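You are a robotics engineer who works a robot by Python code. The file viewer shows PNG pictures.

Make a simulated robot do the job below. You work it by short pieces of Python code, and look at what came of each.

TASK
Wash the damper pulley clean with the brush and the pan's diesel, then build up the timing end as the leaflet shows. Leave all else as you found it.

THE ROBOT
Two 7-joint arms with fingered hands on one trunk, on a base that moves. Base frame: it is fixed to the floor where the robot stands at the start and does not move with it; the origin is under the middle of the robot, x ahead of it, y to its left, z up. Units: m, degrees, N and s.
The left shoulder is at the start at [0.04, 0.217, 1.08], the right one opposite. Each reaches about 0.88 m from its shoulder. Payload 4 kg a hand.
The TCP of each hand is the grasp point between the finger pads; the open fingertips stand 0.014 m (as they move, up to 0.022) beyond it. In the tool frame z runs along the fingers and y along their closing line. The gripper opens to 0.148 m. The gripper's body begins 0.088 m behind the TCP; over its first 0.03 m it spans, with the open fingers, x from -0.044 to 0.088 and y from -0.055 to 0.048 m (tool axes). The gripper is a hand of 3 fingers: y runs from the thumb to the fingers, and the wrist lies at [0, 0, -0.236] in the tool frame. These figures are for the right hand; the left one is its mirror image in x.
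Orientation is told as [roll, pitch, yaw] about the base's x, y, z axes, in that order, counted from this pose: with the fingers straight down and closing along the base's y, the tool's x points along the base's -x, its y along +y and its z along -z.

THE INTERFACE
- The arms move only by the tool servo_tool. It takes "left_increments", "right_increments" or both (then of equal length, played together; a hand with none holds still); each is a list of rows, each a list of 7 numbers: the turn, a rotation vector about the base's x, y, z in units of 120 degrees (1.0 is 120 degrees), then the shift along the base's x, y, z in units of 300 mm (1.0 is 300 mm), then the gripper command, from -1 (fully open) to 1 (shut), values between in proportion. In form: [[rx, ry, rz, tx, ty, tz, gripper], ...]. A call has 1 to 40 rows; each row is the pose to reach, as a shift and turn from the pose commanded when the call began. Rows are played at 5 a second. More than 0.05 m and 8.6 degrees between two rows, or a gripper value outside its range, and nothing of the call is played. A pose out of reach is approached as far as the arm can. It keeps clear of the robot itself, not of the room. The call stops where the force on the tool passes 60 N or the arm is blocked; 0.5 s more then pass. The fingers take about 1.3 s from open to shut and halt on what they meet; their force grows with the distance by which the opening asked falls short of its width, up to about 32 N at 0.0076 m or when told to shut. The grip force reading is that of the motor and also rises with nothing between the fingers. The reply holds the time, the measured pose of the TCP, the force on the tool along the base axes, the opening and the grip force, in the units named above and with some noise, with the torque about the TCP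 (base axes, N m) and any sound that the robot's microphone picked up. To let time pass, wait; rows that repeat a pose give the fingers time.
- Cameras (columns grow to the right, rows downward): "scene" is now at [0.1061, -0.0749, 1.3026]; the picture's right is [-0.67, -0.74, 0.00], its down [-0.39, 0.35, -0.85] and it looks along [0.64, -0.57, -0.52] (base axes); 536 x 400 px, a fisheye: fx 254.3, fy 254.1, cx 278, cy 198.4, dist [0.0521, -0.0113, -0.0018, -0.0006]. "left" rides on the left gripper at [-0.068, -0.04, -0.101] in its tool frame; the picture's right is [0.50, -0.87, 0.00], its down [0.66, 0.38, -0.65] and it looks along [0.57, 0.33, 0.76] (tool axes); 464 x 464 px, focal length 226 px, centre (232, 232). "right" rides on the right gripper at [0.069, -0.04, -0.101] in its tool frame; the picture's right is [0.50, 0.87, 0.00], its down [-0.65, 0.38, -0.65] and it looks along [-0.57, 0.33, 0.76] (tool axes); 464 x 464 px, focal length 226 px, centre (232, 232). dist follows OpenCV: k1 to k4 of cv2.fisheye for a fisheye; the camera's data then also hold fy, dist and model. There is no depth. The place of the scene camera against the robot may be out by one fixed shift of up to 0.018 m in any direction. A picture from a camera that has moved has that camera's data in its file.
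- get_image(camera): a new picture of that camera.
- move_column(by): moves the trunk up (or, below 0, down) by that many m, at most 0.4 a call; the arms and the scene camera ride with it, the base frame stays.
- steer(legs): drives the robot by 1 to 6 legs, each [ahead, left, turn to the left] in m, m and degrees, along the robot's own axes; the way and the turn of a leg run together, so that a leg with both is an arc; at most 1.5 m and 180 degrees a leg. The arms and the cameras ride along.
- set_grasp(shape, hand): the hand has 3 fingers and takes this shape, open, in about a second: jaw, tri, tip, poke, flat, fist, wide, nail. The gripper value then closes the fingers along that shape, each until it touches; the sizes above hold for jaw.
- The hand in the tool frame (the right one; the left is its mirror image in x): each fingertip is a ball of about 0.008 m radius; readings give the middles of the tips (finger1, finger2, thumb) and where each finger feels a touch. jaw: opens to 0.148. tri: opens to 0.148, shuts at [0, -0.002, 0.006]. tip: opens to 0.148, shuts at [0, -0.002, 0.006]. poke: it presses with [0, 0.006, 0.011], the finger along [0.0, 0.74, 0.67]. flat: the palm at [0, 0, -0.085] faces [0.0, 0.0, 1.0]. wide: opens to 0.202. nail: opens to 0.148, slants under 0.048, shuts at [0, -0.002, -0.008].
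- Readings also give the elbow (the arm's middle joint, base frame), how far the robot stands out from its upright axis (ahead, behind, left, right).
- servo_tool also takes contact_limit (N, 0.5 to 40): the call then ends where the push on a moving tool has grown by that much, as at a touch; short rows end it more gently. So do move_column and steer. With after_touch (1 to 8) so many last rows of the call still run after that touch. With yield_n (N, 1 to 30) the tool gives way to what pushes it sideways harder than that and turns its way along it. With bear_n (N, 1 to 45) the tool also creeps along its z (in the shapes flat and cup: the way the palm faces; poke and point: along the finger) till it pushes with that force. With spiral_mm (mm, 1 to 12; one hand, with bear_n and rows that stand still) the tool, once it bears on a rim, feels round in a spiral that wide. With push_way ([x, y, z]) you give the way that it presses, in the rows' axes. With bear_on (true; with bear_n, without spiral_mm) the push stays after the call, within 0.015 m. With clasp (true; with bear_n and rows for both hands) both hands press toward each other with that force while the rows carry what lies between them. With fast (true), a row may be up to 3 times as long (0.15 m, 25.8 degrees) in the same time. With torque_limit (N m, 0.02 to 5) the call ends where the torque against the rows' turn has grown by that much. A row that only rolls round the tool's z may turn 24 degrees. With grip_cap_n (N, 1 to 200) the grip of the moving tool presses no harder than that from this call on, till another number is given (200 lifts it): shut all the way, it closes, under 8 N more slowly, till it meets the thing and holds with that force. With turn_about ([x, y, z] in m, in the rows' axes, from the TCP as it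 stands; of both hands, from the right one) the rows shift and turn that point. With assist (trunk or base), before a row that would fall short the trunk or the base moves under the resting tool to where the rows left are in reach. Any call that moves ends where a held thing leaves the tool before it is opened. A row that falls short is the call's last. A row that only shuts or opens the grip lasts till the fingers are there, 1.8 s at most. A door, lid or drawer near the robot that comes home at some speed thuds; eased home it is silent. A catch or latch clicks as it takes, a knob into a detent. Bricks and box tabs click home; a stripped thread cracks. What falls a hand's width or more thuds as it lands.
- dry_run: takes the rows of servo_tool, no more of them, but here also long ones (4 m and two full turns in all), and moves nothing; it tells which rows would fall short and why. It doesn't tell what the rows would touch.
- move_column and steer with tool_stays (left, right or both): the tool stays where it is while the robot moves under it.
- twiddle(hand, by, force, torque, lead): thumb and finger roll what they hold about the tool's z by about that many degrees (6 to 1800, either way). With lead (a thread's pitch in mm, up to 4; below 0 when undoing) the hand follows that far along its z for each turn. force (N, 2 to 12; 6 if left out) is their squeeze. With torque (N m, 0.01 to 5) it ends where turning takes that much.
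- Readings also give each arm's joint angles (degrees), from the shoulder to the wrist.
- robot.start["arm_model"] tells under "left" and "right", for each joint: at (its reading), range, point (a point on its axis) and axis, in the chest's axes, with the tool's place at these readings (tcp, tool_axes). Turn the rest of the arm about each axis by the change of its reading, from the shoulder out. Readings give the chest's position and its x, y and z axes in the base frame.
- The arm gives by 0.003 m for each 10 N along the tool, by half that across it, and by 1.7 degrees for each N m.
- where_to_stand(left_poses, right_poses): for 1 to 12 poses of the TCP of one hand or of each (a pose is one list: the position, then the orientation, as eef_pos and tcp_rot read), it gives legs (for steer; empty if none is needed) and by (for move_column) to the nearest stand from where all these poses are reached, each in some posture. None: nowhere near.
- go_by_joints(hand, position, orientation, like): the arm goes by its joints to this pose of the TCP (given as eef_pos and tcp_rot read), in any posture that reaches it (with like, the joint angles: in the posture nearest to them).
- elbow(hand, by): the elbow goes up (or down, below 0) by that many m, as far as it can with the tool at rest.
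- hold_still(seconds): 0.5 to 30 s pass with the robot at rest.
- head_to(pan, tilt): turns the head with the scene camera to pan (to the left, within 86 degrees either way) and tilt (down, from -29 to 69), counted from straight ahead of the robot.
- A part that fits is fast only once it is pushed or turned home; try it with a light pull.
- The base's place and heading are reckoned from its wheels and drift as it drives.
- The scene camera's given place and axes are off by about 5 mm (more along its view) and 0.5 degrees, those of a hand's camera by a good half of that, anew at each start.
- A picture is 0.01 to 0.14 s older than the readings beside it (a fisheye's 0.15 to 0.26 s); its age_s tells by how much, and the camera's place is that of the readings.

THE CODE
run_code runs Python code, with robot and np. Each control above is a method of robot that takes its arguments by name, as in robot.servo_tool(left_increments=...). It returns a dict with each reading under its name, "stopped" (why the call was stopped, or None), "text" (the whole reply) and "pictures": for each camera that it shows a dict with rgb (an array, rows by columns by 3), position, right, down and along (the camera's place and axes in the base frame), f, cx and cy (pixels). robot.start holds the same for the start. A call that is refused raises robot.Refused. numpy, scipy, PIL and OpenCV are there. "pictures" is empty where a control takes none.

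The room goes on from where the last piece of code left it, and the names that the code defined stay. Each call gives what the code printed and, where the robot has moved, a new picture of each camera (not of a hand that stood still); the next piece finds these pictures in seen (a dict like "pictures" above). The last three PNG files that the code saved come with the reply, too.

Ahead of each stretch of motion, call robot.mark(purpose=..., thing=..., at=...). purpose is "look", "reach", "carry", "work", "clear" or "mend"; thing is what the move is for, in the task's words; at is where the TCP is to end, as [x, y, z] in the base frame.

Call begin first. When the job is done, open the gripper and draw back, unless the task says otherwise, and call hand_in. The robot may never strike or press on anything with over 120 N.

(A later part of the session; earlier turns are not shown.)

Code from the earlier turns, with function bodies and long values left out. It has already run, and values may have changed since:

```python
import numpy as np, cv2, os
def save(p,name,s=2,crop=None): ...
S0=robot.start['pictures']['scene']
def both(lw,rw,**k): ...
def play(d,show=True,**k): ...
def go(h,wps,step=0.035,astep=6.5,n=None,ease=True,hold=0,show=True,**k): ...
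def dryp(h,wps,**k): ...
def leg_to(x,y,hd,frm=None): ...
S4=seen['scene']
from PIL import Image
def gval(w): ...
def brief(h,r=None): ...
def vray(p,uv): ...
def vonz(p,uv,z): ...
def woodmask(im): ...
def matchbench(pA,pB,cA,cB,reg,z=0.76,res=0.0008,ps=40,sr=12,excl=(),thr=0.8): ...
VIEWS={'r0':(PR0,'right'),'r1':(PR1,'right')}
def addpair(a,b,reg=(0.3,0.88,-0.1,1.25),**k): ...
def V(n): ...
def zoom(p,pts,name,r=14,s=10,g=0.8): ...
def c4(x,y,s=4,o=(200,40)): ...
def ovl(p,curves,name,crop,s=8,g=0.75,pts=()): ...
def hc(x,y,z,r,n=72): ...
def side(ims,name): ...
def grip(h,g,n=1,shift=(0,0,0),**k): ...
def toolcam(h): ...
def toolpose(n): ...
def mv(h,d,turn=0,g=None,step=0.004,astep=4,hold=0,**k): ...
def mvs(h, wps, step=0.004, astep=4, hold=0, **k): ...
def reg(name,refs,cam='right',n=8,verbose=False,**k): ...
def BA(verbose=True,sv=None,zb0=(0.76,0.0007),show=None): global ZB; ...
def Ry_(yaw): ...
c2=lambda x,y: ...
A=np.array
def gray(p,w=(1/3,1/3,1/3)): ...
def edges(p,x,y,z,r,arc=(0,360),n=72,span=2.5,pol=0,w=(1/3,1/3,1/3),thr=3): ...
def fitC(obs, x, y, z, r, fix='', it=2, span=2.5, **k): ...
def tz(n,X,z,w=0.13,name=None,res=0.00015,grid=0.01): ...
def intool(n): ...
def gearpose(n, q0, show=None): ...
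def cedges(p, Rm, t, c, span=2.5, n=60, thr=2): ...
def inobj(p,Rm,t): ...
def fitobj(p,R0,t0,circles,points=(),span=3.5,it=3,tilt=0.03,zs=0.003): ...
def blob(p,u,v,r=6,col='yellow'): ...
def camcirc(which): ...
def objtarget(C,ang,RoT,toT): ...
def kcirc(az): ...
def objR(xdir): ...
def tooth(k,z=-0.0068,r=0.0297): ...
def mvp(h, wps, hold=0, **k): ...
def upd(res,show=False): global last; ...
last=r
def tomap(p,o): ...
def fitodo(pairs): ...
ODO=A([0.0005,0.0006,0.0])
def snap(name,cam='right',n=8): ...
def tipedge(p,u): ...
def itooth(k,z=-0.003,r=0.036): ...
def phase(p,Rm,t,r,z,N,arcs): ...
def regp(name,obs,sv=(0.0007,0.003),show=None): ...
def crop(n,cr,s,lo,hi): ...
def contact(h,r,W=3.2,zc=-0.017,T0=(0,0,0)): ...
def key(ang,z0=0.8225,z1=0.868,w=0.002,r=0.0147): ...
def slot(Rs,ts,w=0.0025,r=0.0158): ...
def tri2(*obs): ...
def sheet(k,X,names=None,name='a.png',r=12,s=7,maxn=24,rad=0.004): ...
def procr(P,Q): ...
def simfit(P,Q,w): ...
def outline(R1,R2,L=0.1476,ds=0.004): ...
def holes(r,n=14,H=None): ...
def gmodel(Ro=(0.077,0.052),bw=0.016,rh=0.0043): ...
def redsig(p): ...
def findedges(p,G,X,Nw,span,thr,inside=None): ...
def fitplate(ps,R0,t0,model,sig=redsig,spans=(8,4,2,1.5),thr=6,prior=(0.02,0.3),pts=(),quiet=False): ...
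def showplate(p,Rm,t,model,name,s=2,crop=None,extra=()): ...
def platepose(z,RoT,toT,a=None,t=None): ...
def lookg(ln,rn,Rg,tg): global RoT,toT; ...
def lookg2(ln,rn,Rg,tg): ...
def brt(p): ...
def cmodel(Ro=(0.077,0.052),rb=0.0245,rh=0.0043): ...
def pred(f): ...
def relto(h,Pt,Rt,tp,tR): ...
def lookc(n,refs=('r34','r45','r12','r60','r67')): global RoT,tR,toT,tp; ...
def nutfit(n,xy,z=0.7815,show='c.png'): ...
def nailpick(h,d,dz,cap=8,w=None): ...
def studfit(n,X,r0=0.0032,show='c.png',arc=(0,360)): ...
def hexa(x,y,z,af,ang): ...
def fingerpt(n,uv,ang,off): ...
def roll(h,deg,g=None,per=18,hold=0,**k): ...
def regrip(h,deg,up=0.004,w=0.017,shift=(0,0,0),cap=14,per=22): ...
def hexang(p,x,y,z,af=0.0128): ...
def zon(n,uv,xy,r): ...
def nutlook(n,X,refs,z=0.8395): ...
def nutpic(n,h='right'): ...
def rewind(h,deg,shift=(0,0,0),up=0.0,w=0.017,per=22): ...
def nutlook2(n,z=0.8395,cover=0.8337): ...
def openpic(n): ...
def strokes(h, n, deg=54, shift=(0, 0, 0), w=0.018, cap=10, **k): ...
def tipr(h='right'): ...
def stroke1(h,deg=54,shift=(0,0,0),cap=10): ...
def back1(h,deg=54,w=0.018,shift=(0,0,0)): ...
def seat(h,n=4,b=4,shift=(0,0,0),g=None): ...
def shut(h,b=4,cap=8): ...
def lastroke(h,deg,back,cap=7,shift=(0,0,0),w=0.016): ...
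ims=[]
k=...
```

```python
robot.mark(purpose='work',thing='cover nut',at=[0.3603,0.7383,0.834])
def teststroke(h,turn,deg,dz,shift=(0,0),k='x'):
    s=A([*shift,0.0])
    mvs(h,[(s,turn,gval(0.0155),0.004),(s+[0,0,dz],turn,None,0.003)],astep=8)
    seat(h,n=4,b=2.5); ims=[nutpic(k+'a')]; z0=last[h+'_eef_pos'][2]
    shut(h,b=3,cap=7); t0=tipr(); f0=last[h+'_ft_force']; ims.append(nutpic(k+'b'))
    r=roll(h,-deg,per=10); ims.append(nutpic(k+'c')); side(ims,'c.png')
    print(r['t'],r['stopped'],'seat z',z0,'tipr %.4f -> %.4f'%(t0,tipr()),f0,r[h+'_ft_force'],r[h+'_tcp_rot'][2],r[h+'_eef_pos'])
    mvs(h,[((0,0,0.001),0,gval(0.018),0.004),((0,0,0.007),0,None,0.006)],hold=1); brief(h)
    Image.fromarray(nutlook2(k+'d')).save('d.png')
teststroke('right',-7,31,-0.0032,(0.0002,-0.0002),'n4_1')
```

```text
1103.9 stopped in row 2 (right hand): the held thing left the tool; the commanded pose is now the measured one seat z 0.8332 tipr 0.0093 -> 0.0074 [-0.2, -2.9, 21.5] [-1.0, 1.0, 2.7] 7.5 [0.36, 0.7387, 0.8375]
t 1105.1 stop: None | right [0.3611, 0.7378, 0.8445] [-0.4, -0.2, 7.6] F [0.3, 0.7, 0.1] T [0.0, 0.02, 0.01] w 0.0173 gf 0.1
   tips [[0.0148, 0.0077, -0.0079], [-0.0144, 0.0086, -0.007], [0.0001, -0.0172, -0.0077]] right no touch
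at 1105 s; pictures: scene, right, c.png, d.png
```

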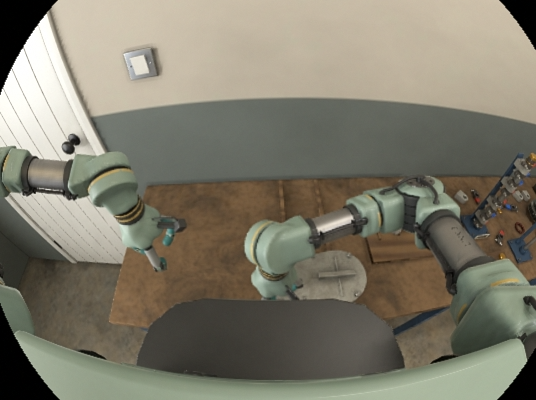

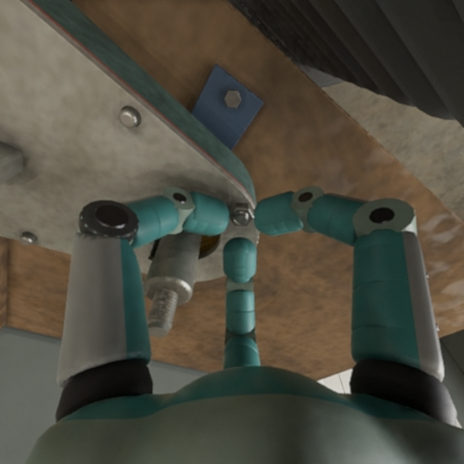

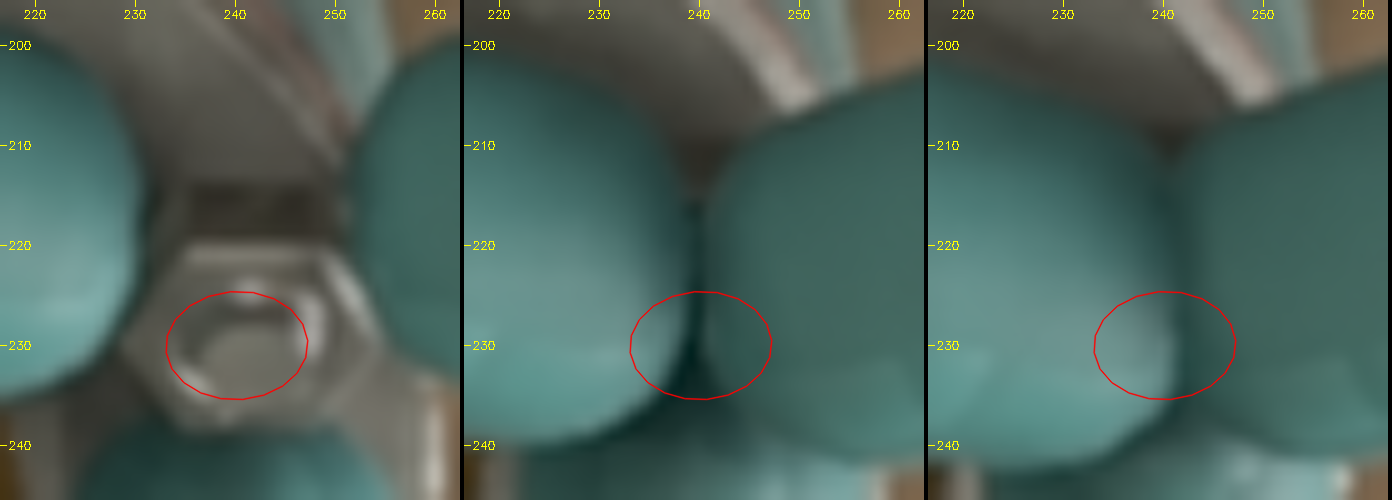

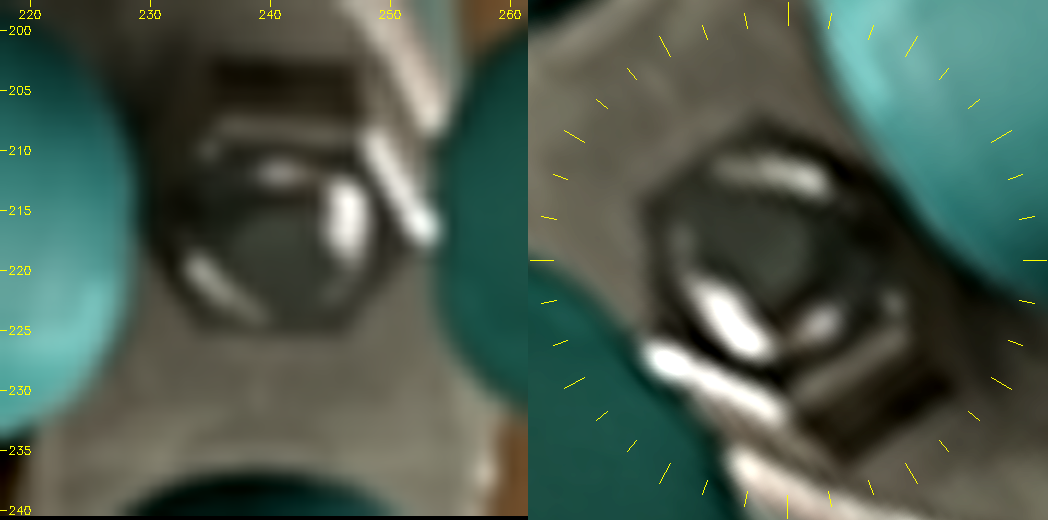

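```python
r=mvs('right',[((-0.0004,0.0006,-0.008),-3.5,gval(0.016),0.004),((-0.0004,0.0006,-0.0112),-3.5,None,0.002)],hold=1); brief('right'); Image.fromarray(openpic('r177')).save('c.png')
```

```text
t 1106.8 stop: None | right [0.3615, 0.7389, 0.8335] [-0.3, -0.1, 4.4] F [0.7, 0.1, 0.3] T [0.0, 0.02, -0.02] w 0.0168 gf 0.1
   tips [[0.0143, 0.0085, -0.0092], [-0.0144, 0.0086, -0.007], [0.0004, -0.016, -0.0086]] right no touch
at 1107 s; pictures: scene, right, c.png
```

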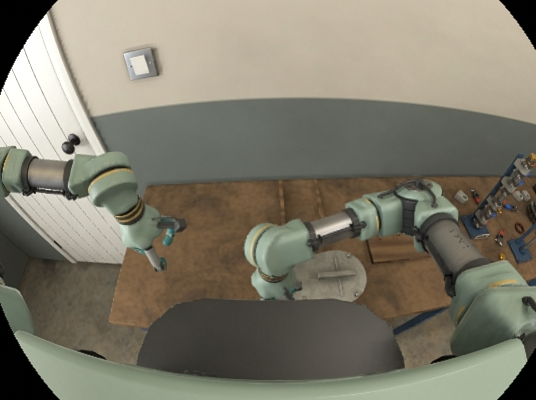

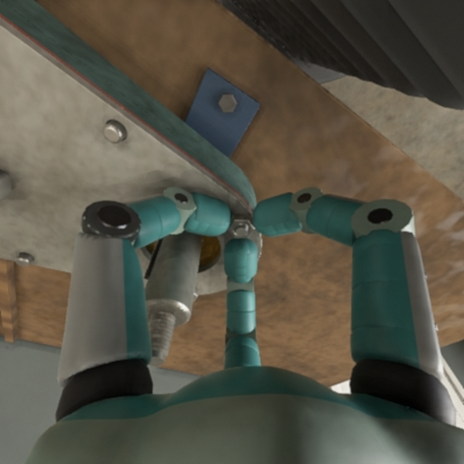

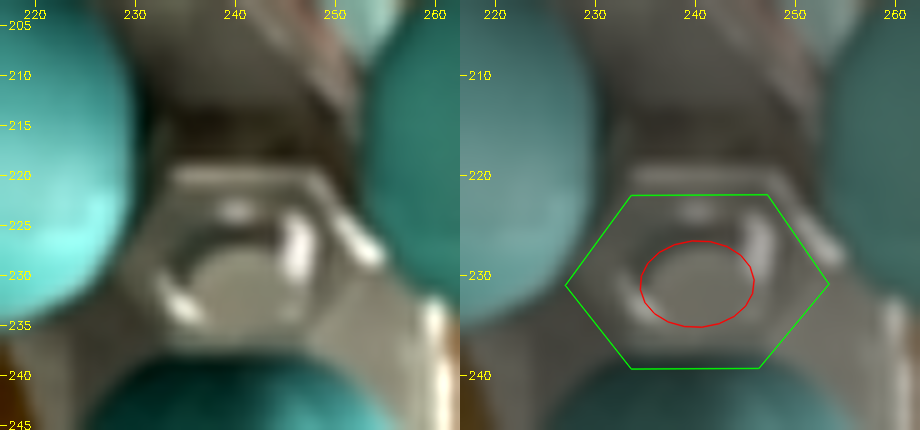

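```python
r=grip('right',1,1,grip_cap_n=6); brief('right'); print(tipr()); ims=[nutpic('r178')]
if tipr()>0.0105:
    r=roll('right',-27,per=10); brief('right'); print(tipr()); ims.append(nutpic('r179'))
side(ims,'c.png')
```

```text
t 1107.8 stop: None | right [0.3607, 0.739, 0.8364] [-0.3, -0.1, 4.4] F [-0.1, -0.8, 8.8] T [-0.01, 0.02, 0.05] w 0.0072 gf 6.0
   tips [[0.0098, 0.0064, -0.0086], [-0.0097, 0.0057, -0.0084], [-0.0001, -0.0104, -0.0086]] right_touch: [[0.0057, 0.0038, -0.0016], [-0.0046, 0.0026, -0.0015], [0.001, -0.0056, -0.0018]]
0.011118652806577317
t 1109.0 stop: None | right [0.3613, 0.7386, 0.8374] [-0.2, -0.6, -22.6] F [-0.5, -2.3, 15.6] T [0.07, 0.01, 0.01] w 0.0055 gf 6.1
   tips [[0.0081, 0.0039, -0.0101], [-0.0075, 0.0038, -0.0101], [-0.0001, -0.0086, -0.0102]] right no touch
0.008666103449434928
at 1109 s; pictures: scene, right, c.png
```

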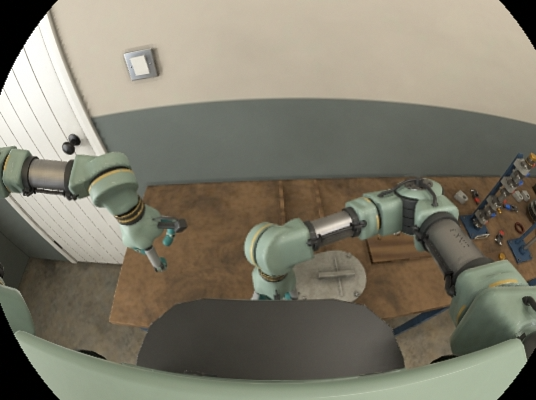

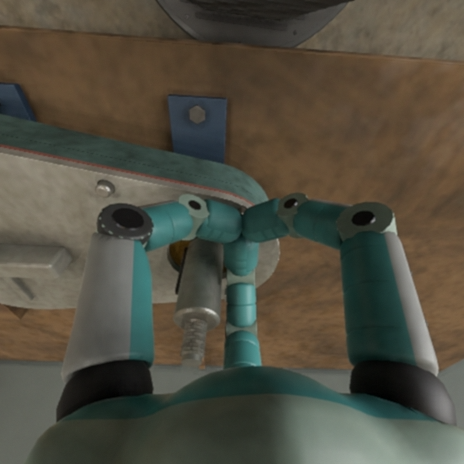

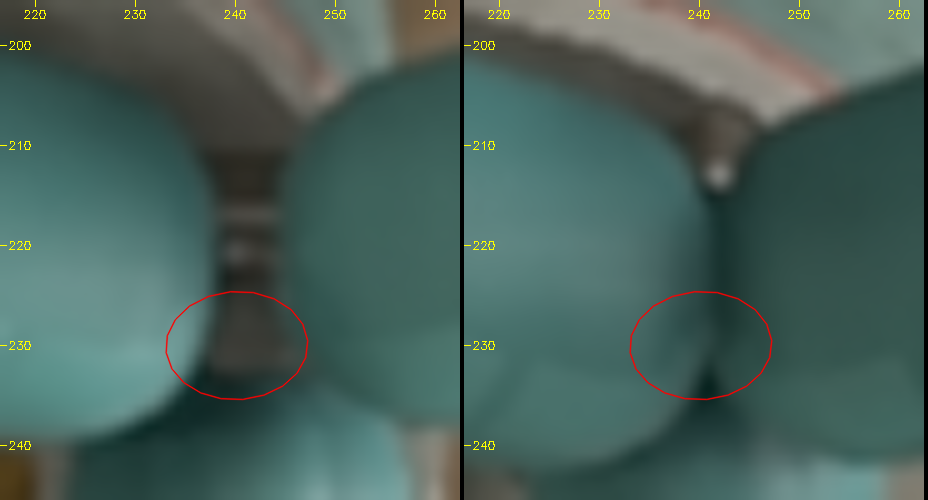

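```python
r=mvs('right',[((0,0,0.001),0,gval(0.019),0.004),((0,0,0.007),22,None,0.004)],astep=8,hold=1); brief('right')
Image.fromarray(nutlook2('r180')).save('d.png')
```

```text
t 1110.3 stop: None | right [0.3611, 0.7386, 0.8407] [-0.3, -0.2, -0.7] F [0.5, -0.9, 0.8] T [-0.02, 0.0, 0.02] w 0.0196 gf 0.1
   tips [[0.0153, 0.009, -0.0071], [-0.0165, 0.01, -0.0073], [0.0, -0.0188, -0.0082]] right no touch
at 1110 s; pictures: scene, right, d.png
```

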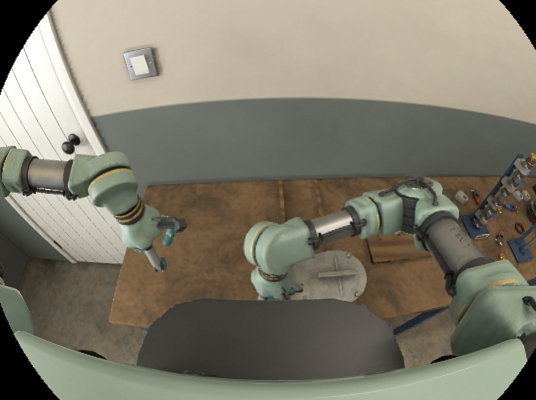

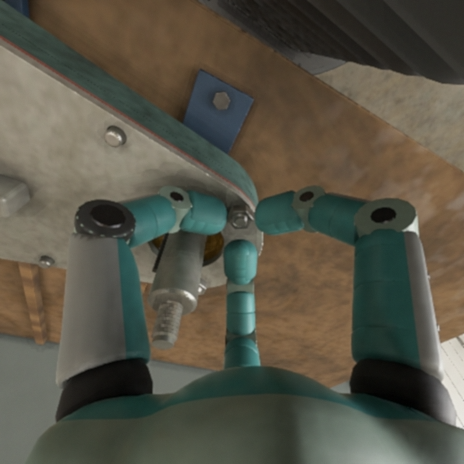

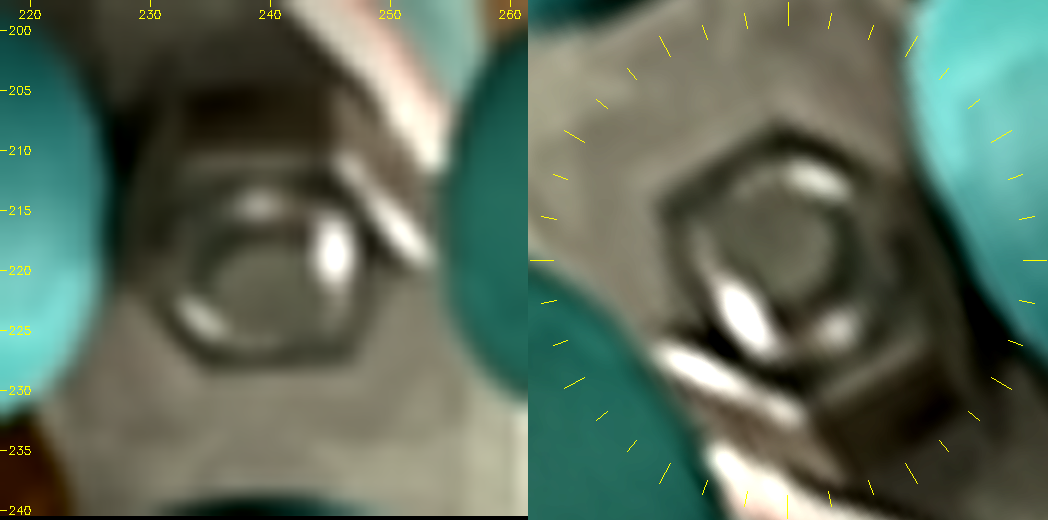

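```python
robot.mark(purpose='clear',thing='cover nut',at=[0.33,0.58,1.0])
lw=[((0.345,0.96,1.0),[0,0,-40],gval(0.07))]
rw=[((0.360,0.7385,0.88),[0,0,3],gval(0.03)),((0.356,0.735,0.925),[0,0,3],None),((0.345,0.68,0.97),[0,0,10],gval(0.06)),((0.335,0.53,1.0),[0,0,30],gval(0.10))]
d=both(lw,rw,step=0.035); t=robot.dry_run(**d)['text'].split('\n')[0]; print(t)
if t.startswith('every'):
    r=play(d,show=False); print(r['right_elbow'],r['left_elbow'],r['stands out'],r['right_joint angles'],r['left_joint angles'])
    robot.mark(purpose='look',thing='oil seal and pulley',at=[0.335,0.53,1.0])
    r=upd(robot.head_to(pan=-50,tilt=36)); snap('s10','scene'); save(VIEWS['s10'][0],'c.png',3)
```

```text
left hand would fall short: row 10, 11 (row 10: joint 4 at its end (1 is at the shoulder); short by 0.005 m and 1.0 degrees; the last pose is in reach with the trunk moved by 0.05 m; with assist the robot looks for a place from which the rows are in reach)
at 1110 s; pictures: scene
```

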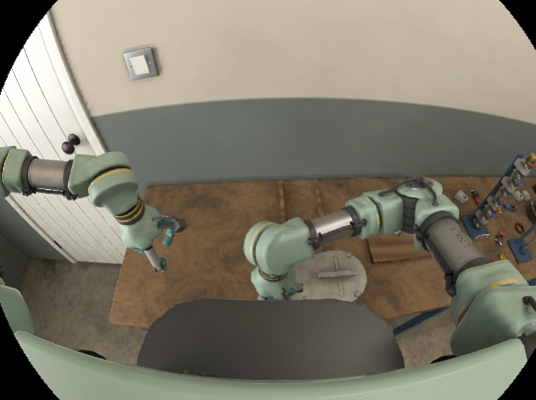

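```python
rw=[((0.360,0.7385,0.88),[0,0,3],gval(0.03)),((0.357,0.735,0.925),[0,0,3],None),((0.365,0.68,0.955),[0,0,10],gval(0.06)),((0.39,0.53,0.96),[0,0,30],gval(0.10))]
t=dryp('right',rw,step=0.035)
if t.startswith('every'):
    r=go('right',rw,step=0.035,show=False); print(r['right_elbow'],r['left_elbow'],r['stands out'],r['right_joint angles'],r['left_joint angles'])
    robot.mark(purpose='look',thing='oil seal and pulley',at=[0.39,0.53,0.96])
    r=upd(robot.head_to(pan=-50,tilt=36)); snap('s10','scene'); save(VIEWS['s10'][0],'c.png',3)
```

```text
every row is in reach
[0.3351, 0.2534, 1.2108] [0.3048, 1.2425, 1.3103] [0.428, 0.276, 0.575, 0.552] [77.1, 52.4, -89.4, 136.7, 111.9, -107.8, -0.3] [104.9, 54.7, -124.7, 132.7, -121.7, 80.0, -96.6]
at 1115 s; pictures: scene, right, c.png
```

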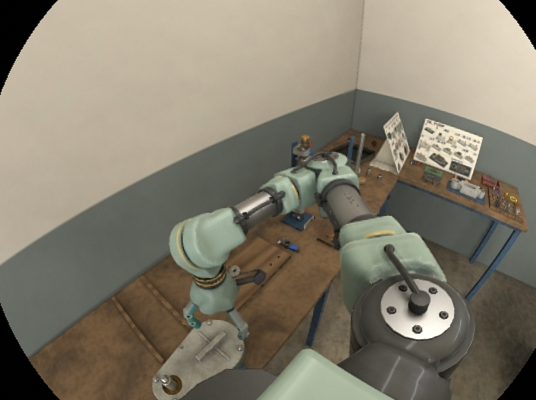

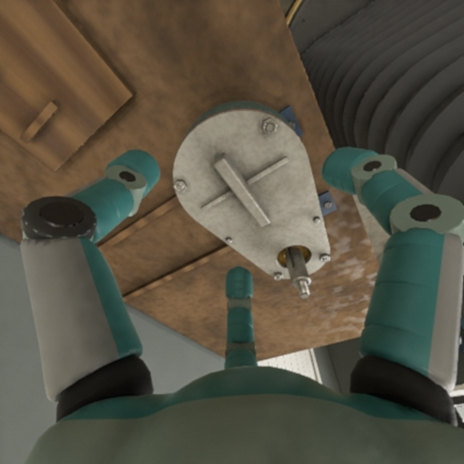

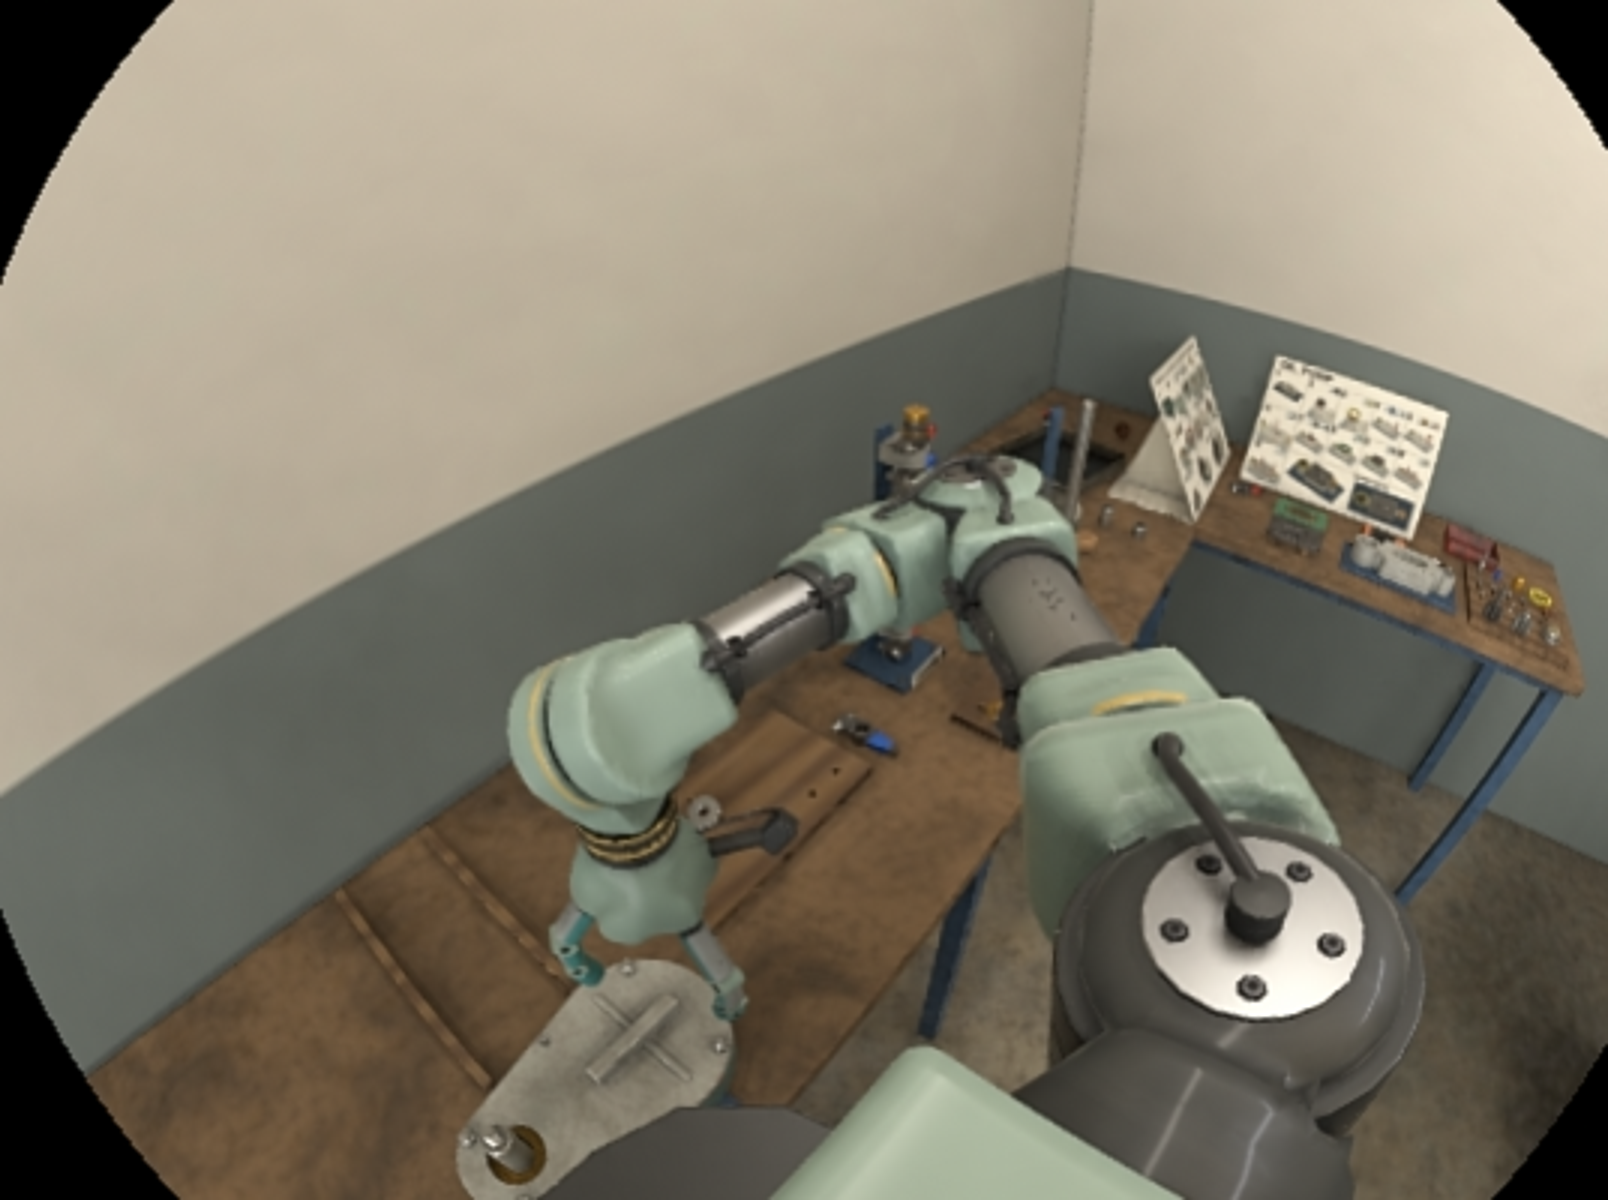

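```python
L=[]
for k,v in list(globals().items()):
    if isinstance(v,dict) and 'rgb' in v and 'position' in v: L.append((k,v))
    elif isinstance(v,dict) and not k.startswith('_') and k not in('VIEWS',):
        for k2,v2 in v.items():
            if isinstance(v2,dict) and 'rgb' in v2 and 'position' in v2: L.append((k+'.'+str(k2),v2))
st=robot.start['pictures']; L+= [('start.'+c,st[c]) for c in st]
OLD={}
for k,v in L:
    if A(v['position'])[1]<0.25: OLD[k]=v; print(k,np.round(v['position'],2),np.round(v['along'],2),np.asarray(v['rgb']).shape)
```

```text
pL [0.11 0.06 1.3 ] [ 0.71  0.5  -0.5 ] (400, 536, 3)
S0 [ 0.11 -0.07  1.3 ] [ 0.64 -0.57 -0.52] (400, 536, 3)
L0 [ 0.52 -0.09  1.03] [-0.57  0.33 -0.76] (464, 464, 3)
S1 [0.11 0.06 1.3 ] [ 0.71  0.5  -0.5 ] (400, 536, 3)
R2 [ 0.21 -0.96  1.06] [ 0.98  0.01 -0.21] (464, 464, 3)
S2 [ 0.13 -0.43  1.29] [ 0.72 -0.33 -0.62] (400, 536, 3)
R2s [ 0.21 -0.96  1.06] [ 0.98  0.01 -0.21] (464, 464, 3)
R3 [ 0.35 -1.03  1.02] [ 0.99  0.07 -0.09] (464, 464, 3)
R4 [ 0.33 -0.86  1.01] [ 0.99  0.07 -0.09] (464, 464, 3)
S3 [ 0.13 -0.43  1.29] [ 0.72 -0.33 -0.62] (400, 536, 3)
L2 [ 0.3  -0.02  1.1 ] [-0.57  0.32 -0.76] (464, 464, 3)
P3 [ 0.67 -0.78  0.95] [ 0.51  0.4  -0.76] (464, 464, 3)
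S4 [ 0.24 -0.47  1.45] [ 0.79 -0.   -0.62] (400, 536, 3)
S5 [ 0.24 -0.47  1.54] [ 0.79 -0.   -0.62] (400, 536, 3)
H1 [ 0.67 -0.51  1.29] [-0.77  0.63 -0.1 ] (464, 464, 3)
L3 [ 0.5  -0.24  1.35] [-0.43  0.49 -0.76] (464, 464, 3)
S6 [ 0.22 -0.57  1.54] [ 0.57 -0.54 -0.62] (400, 536, 3)
H2 [ 0.09 -1.02  1.29] [ 0.56  0.82 -0.09] (464, 464, 3)
H0 [ 0.09 -1.02  1.29] [ 0.56  0.82 -0.09] (464, 464, 3)
F1 [ 0.39 -0.91  1.2 ] [-0.81  0.19  0.56] (464, 464, 3)
S7 [ 0.09 -0.59  1.53] [ 0.07 -0.78 -0.62] (400, 536, 3)
F2 [ 0.76 -0.83  1.25] [-0.47  0.47 -0.75] (464, 464, 3)
S8 [ 0.1  -0.59  1.54] [ 0.06 -0.78 -0.62] (400, 536, 3)
F3 [ 0.76 -0.87  0.96] [-0.33  0.56 -0.76] (464, 464, 3)
F4 [ 0.76 -0.86  1.03] [-0.32  0.57 -0.75] (464, 464, 3)
B1 [ 0.53 -0.44  1.22] [ 0.32 -0.57 -0.75] (464, 464, 3)
B2 [ 0.51 -0.39  0.98] [ 0.32 -0.57 -0.76] (464, 464, 3)
B3 [ 0.51 -0.39  0.88] [ 0.28 -0.59 -0.76] (464, 464, 3)
B4 [ 0.51 -0.39  0.89] [ 0.28 -0.59 -0.75] (464, 464, 3)
B5 [ 0.51 -0.39  0.89] [ 0.28 -0.59 -0.75] (464, 464, 3)
B6 [ 0.62 -0.68  1.  ] [ 0.65  0.   -0.76] (464, 464, 3)
B7 [ 0.71 -0.72  0.94] [ 0.53  0.38 -0.76] (464, 464, 3)
B8 [ 0.71 -0.72  0.89] [ 0.53  0.39 -0.75] (464, 464, 3)
B9 [ 0.71 -0.72  0.93] [ 0.53  0.39 -0.75] (464, 464, 3)
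C1 [ 0.68 -0.81  1.05] [ 0.57  0.33 -0.76] (464, 464, 3)
SC1 [ 0.2  -0.44  1.49] [ 0.79 -0.01 -0.62] (400, 536, 3)
SC2 [ 0.2  -0.44  1.49] [ 0.79 -0.01 -0.62] (400, 536, 3)
C2 [ 0.69 -0.8   0.94] [ 0.64  0.12 -0.76] (464, 464, 3)
SC3 [ 0.21 -0.44  1.49] [ 0.79 -0.01 -0.62] (400, 536, 3)
C3 [ 0.7  -0.77  1.05] [ 0.57  0.33 -0.76] (464, 464, 3)
S_before [ 0.2  -0.44  1.49] [ 0.79 -0.01 -0.62] (400, 536, 3)
D1 [ 0.72 -0.65  0.94] [ 0.53  0.39 -0.75] (464, 464, 3)
B10 [ 0.51 -0.39  0.89] [ 0.27 -0.61 -0.74] (464, 464, 3)
SC4 [ 0.2  -0.44  1.49] [ 0.79 -0.01 -0.62] (400, 536, 3)
B11 [ 0.59 -0.78  0.99] [ 0.62 -0.2  -0.76] (464, 464, 3)
D2 [ 0.72 -0.65  0.94] [ 0.53  0.39 -0.75] (464, 464, 3)
SC5 [ 0.21 -0.44  1.49] [ 0.79 -0.01 -0.62] (400, 536, 3)
B12 [ 0.57 -0.79  0.91] [ 0.62 -0.21 -0.76] (464, 464, 3)
B13 [ 0.58 -0.78  0.89] [ 0.62 -0.2  -0.76] (464, 464, 3)
Q1 [ 0.62 -0.62  1.03] [ 0.64  0.12 -0.76] (464, 464, 3)
Q2 [ 0.69 -0.67  1.03] [ 0.33 -0.57 -0.75] (464, 464, 3)
PR1 [0.44 0.25 0.96] [ 0.65 -0.05 -0.76] (464, 464, 3)
start.scene [ 0.11 -0.07  1.3 ] [ 0.64 -0.57 -0.52] (400, 536, 3)
start.right [ 0.1  -0.63  1.11] [ 0.57  0.33 -0.76] (464, 464, 3)
start.left [ 0.52 -0.09  1.03] [-0.57  0.33 -0.76] (464, 464, 3)
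at 1115 s; pictures: none, as the robot has not moved
```

```python
save(S0,'a.png',4,crop=(90,120,400,360)); save(S4,'b.png',4,crop=(110,140,450,400))
ims=[crop(n,(440,140,536,260),7,0,220) for n in ['s5','s6']]; side(ims,'c.png')
```

```text
at 1115 s; pictures: a.png, b.png, c.png
```

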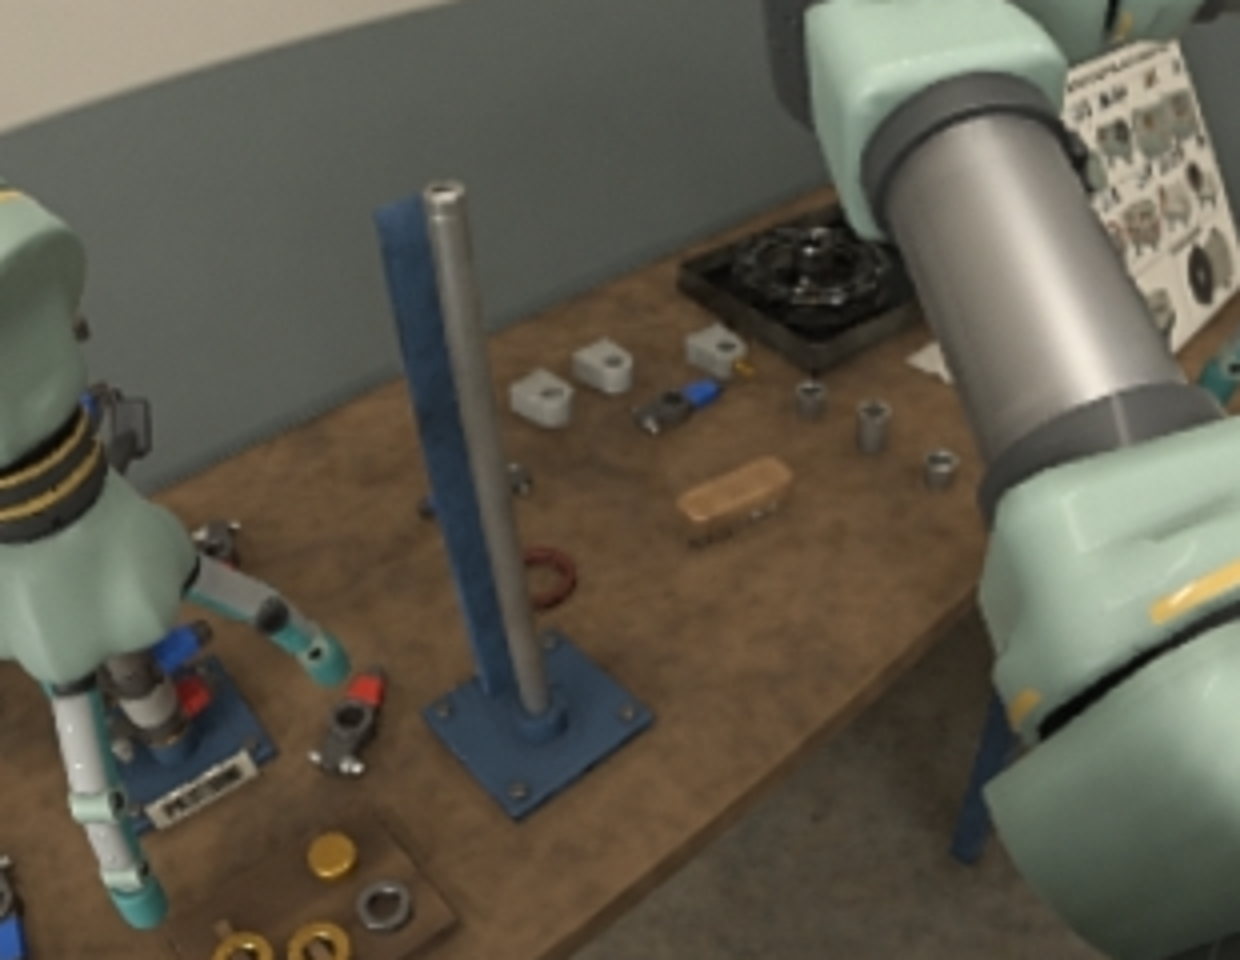

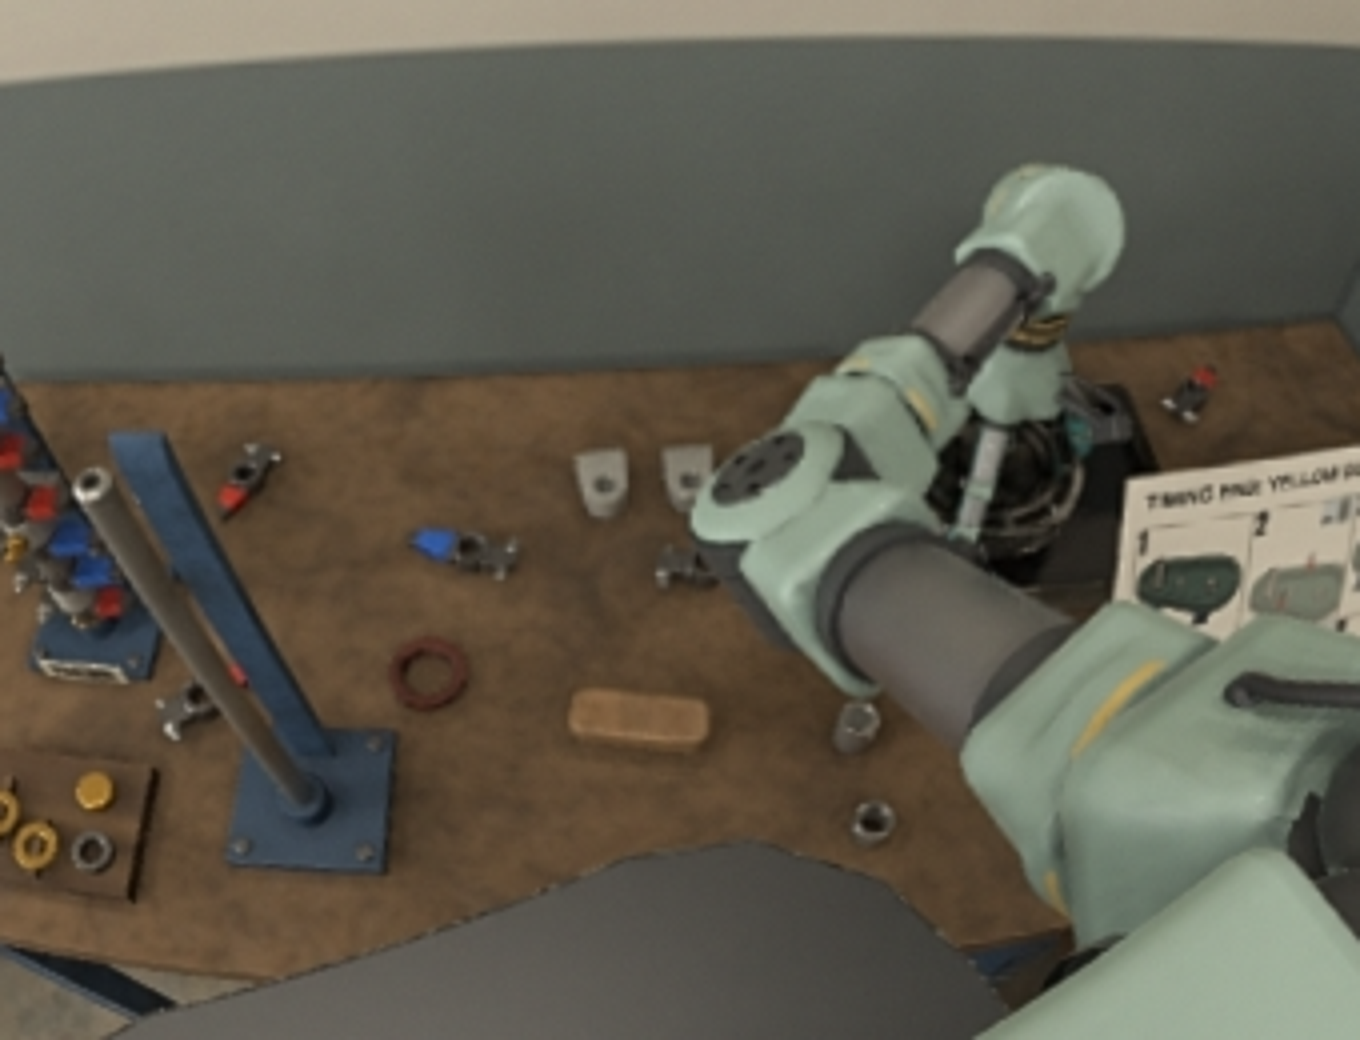

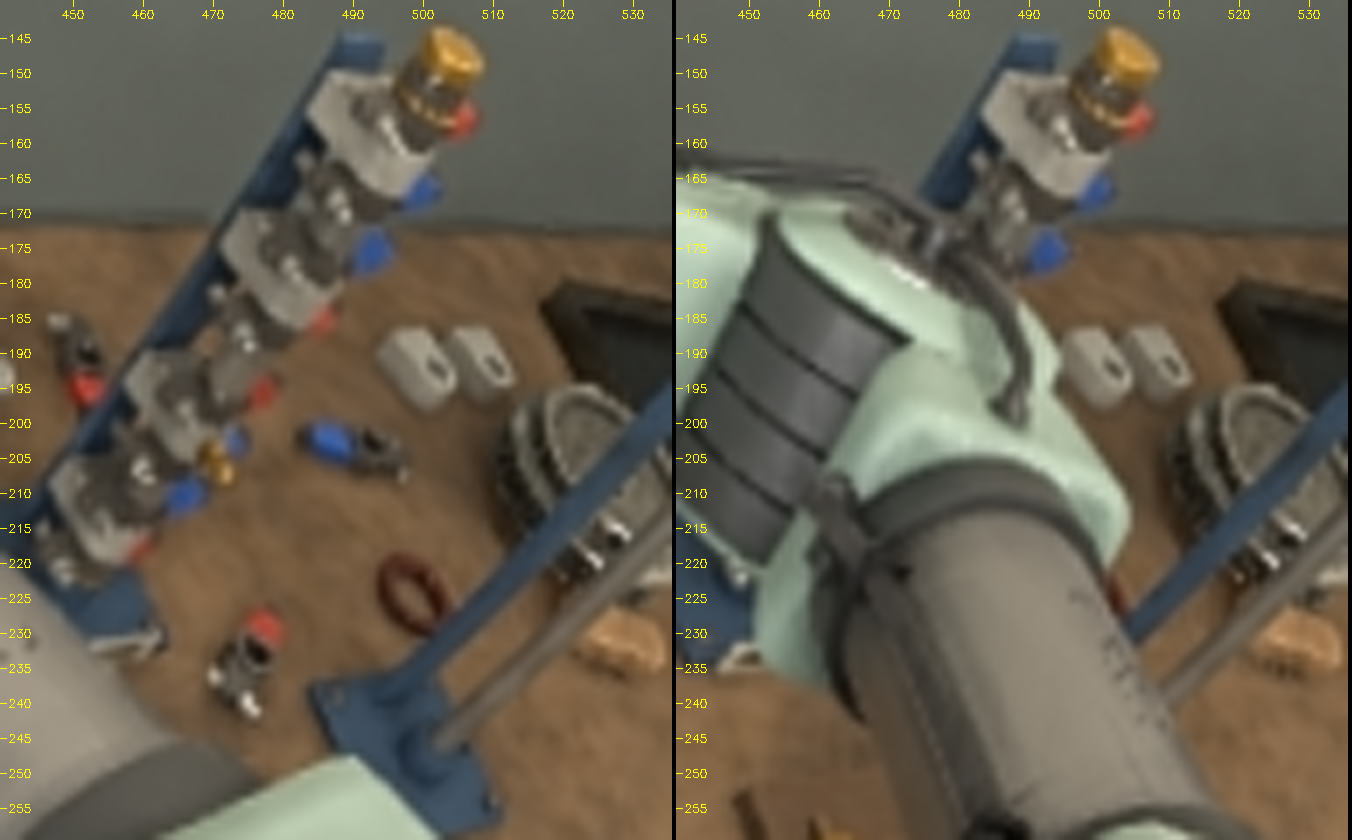

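```python
for uv in [(110+429/4,140+672/4)]: print(vonz(S4,A([uv]),0.768))
robot.mark(purpose='reach',thing='oil seal',at=[0.58,-0.30,0.77])
l1=leg_to(-0.05,-0.12,0.8); l2=leg_to(0.08,-0.30,0.8,frm=(-0.05,-0.12,0.8)); print(l1,l2)
r=upd(robot.steer(legs=[l1,l2])); print(r['stopped'],r['robot x, y, heading'],r['t'])
if not r['stopped']:
    r=upd(robot.head_to(pan=-12,tilt=50))
snap('s11','scene'); snap('r181','right'); save(VIEWS['s11'][0],'a.png',4,crop=(150,100,450,330)); save(VIEWS['r181'][0],'b.png',2)
```

```text
[[ 0.5837 -0.2952  0.768 ]]
[-0.10950162239063292, -0.8516541344312367, 0.0] [0.12747413566016338, -0.1817975377657636, 0.0]
None [0.0926, -0.2795, 2.1] 1122.2
at 1124 s; pictures: scene, right, left, a.png, b.png
```

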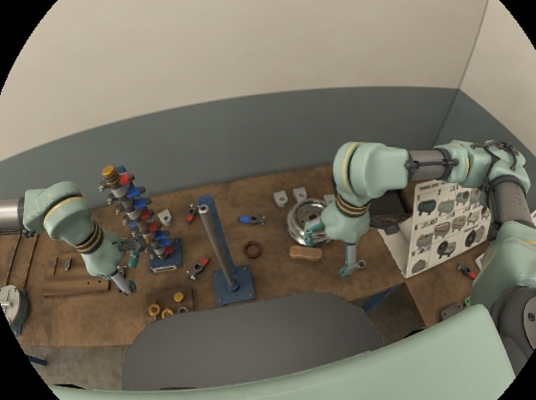

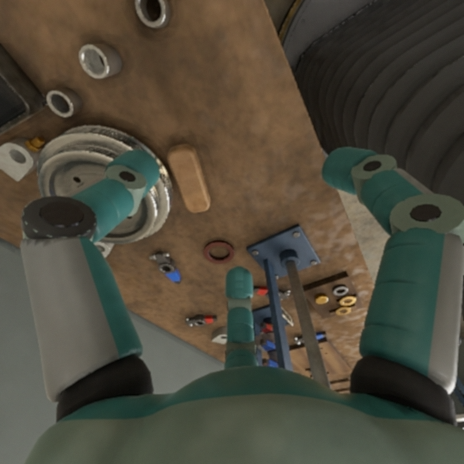

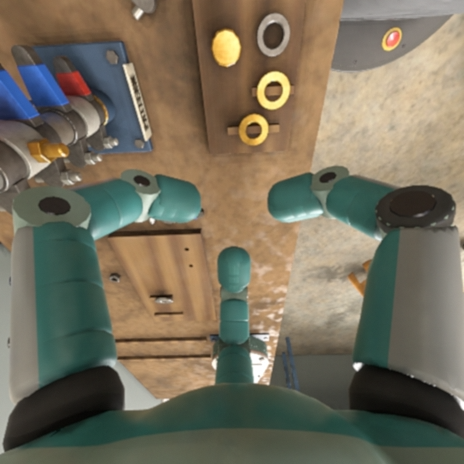

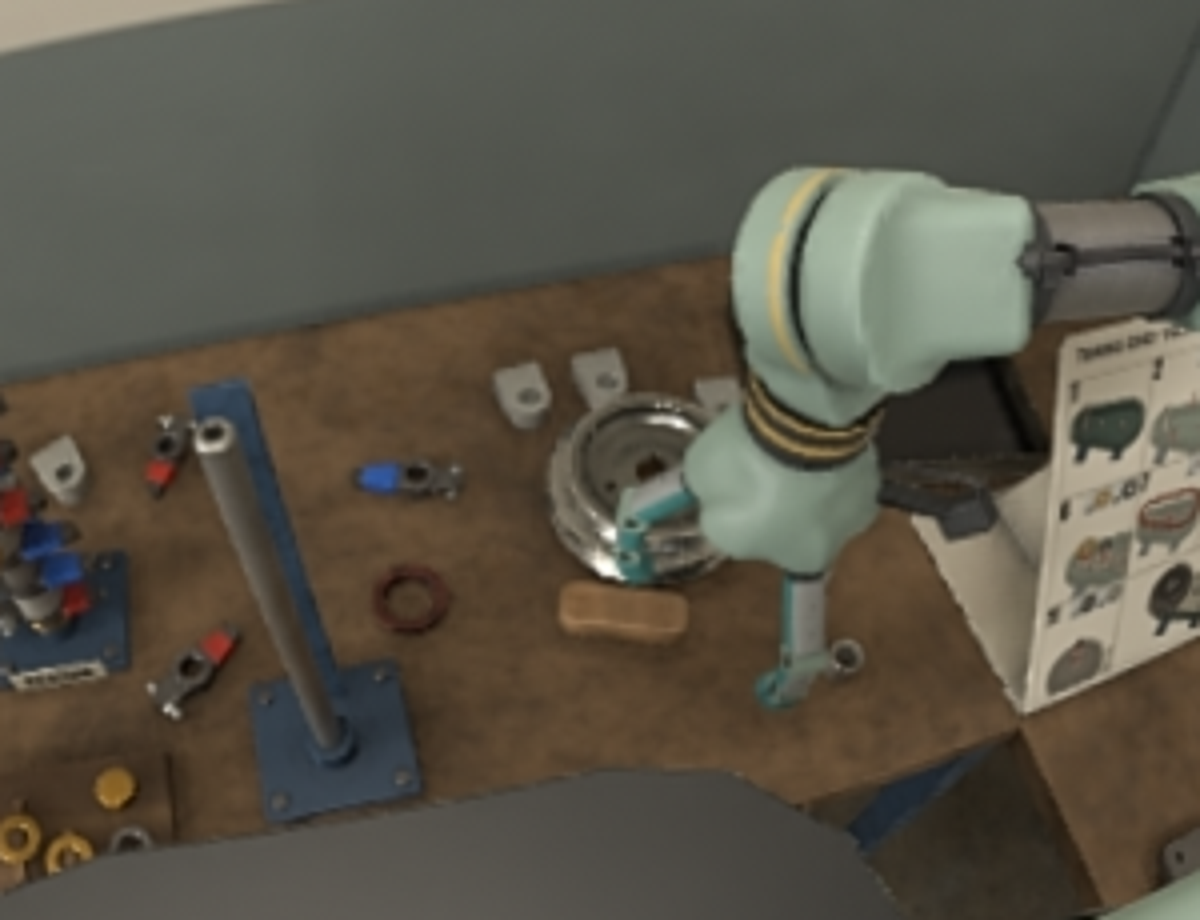

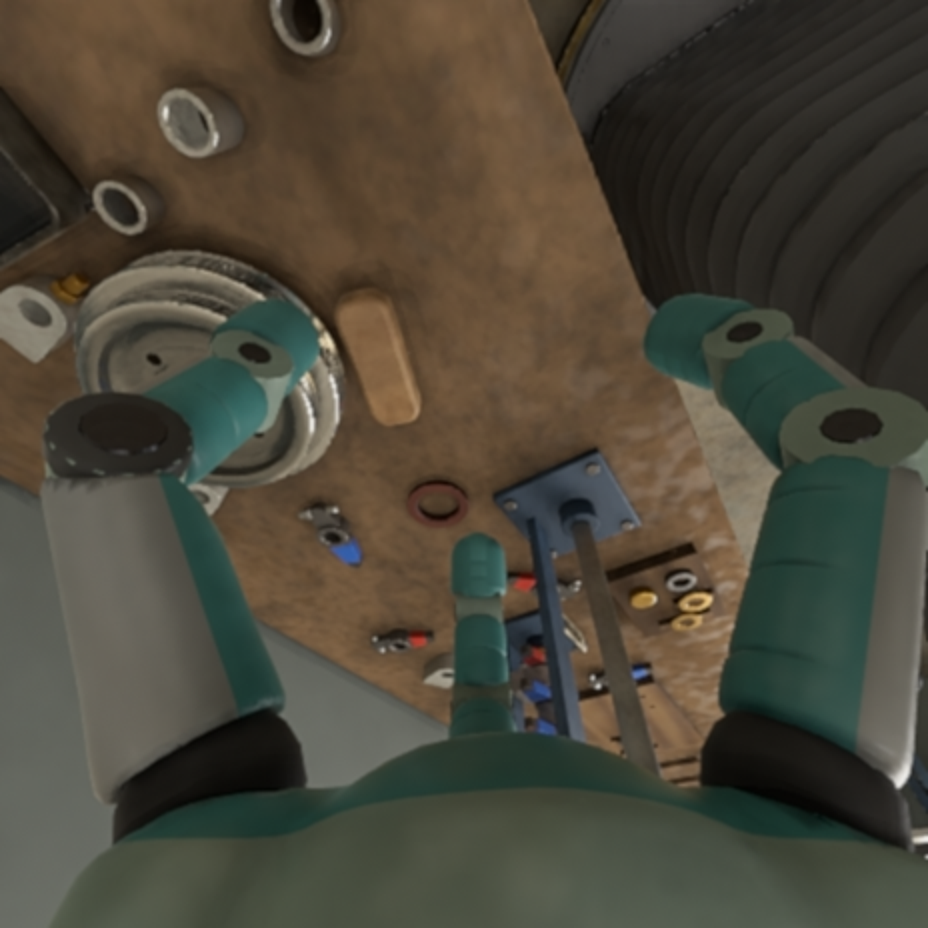

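```python
import inspect
print(ODO, last.keys())
brief('right'); brief('left')
print(list(VIEWS.keys())[-30:])
```

```text
[0.0005 0.0006 0.    ] dict_keys(['stopped', 'text', 't', 'left_eef_pos', 'left_tcp_rot', 'left_ft_force', 'left_ft_torque', 'left_gripper_width', 'left_gripper_force', 'left_shape', 'left_fingertips', 'left_joint angles', 'left_elbow', 'right_eef_pos', 'right_tcp_rot', 'right_ft_force', 'right_ft_torque', 'right_gripper_width', 'right_gripper_force', 'right_shape', 'right_fingertips', 'right_joint angles', 'right_elbow', 'trunk travel left (down, up)', 'robot x, y, heading', 'stands out', 'chest position', 'chest axes', 'head pan, tilt', 'stops so far', 'pictures'])
t 1123.7 stop: None | right [0.4418, -0.4837, 0.9605] [0.2, -0.1, 31.0] F [-0.1, 0.8, 0.3] T [0.0, 0.01, 0.04] w 0.0998 gf 0.0
   tips [[0.0497, 0.0285, 0.0066], [-0.0506, 0.0287, 0.0054], [-0.0001, -0.0577, 0.0051]] right no touch
t 1123.7 stop: None | left [0.4408, -0.0132, 0.9606] [-0.4, 0.0, -58.8] F [0.7, 0.3, 0.8] T [-0.03, 0.0, -0.01] w 0.0381 gf 0.0
   tips [[-0.024, 0.0144, -0.0081], [0.0241, 0.0143, -0.0086], [-0.0002, -0.0278, -0.0079]] left no touch
['r153', 'r154', 'r155', 'r156', 'r157', 'r158', 'r159', 'r160', 'r161', 'r162', 'r163', 'r164', 'r165', 'r166', 'r167', 'r168', 'r169', 'r175', 'r176', 'n4_1a', 'n4_1b', 'n4_1c', 'n4_1d', 'r177', 'r178', 'r179', 'r180', 's10', 's11', 'r181']
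at 1124 s; pictures: none, as the robot has not moved
```

```python
save(V('s11'),'a.png',s=3)
save(V('r181'),'b.png',s=3)
print(last['robot x, y, heading'], last['chest position'], last['trunk travel left (down, up)'], last['right_joint angles'], last['stands out'])
```

```text
[0.0926, -0.2795, 2.1] [0.0972, -0.2828, 1.265] [-0.435, 0.071] [77.0, 52.4, -89.5, 136.6, 111.7, -107.8, -0.3] [0.428, 0.276, 0.575, 0.551]
at 1124 s; pictures: a.png, b.png
```

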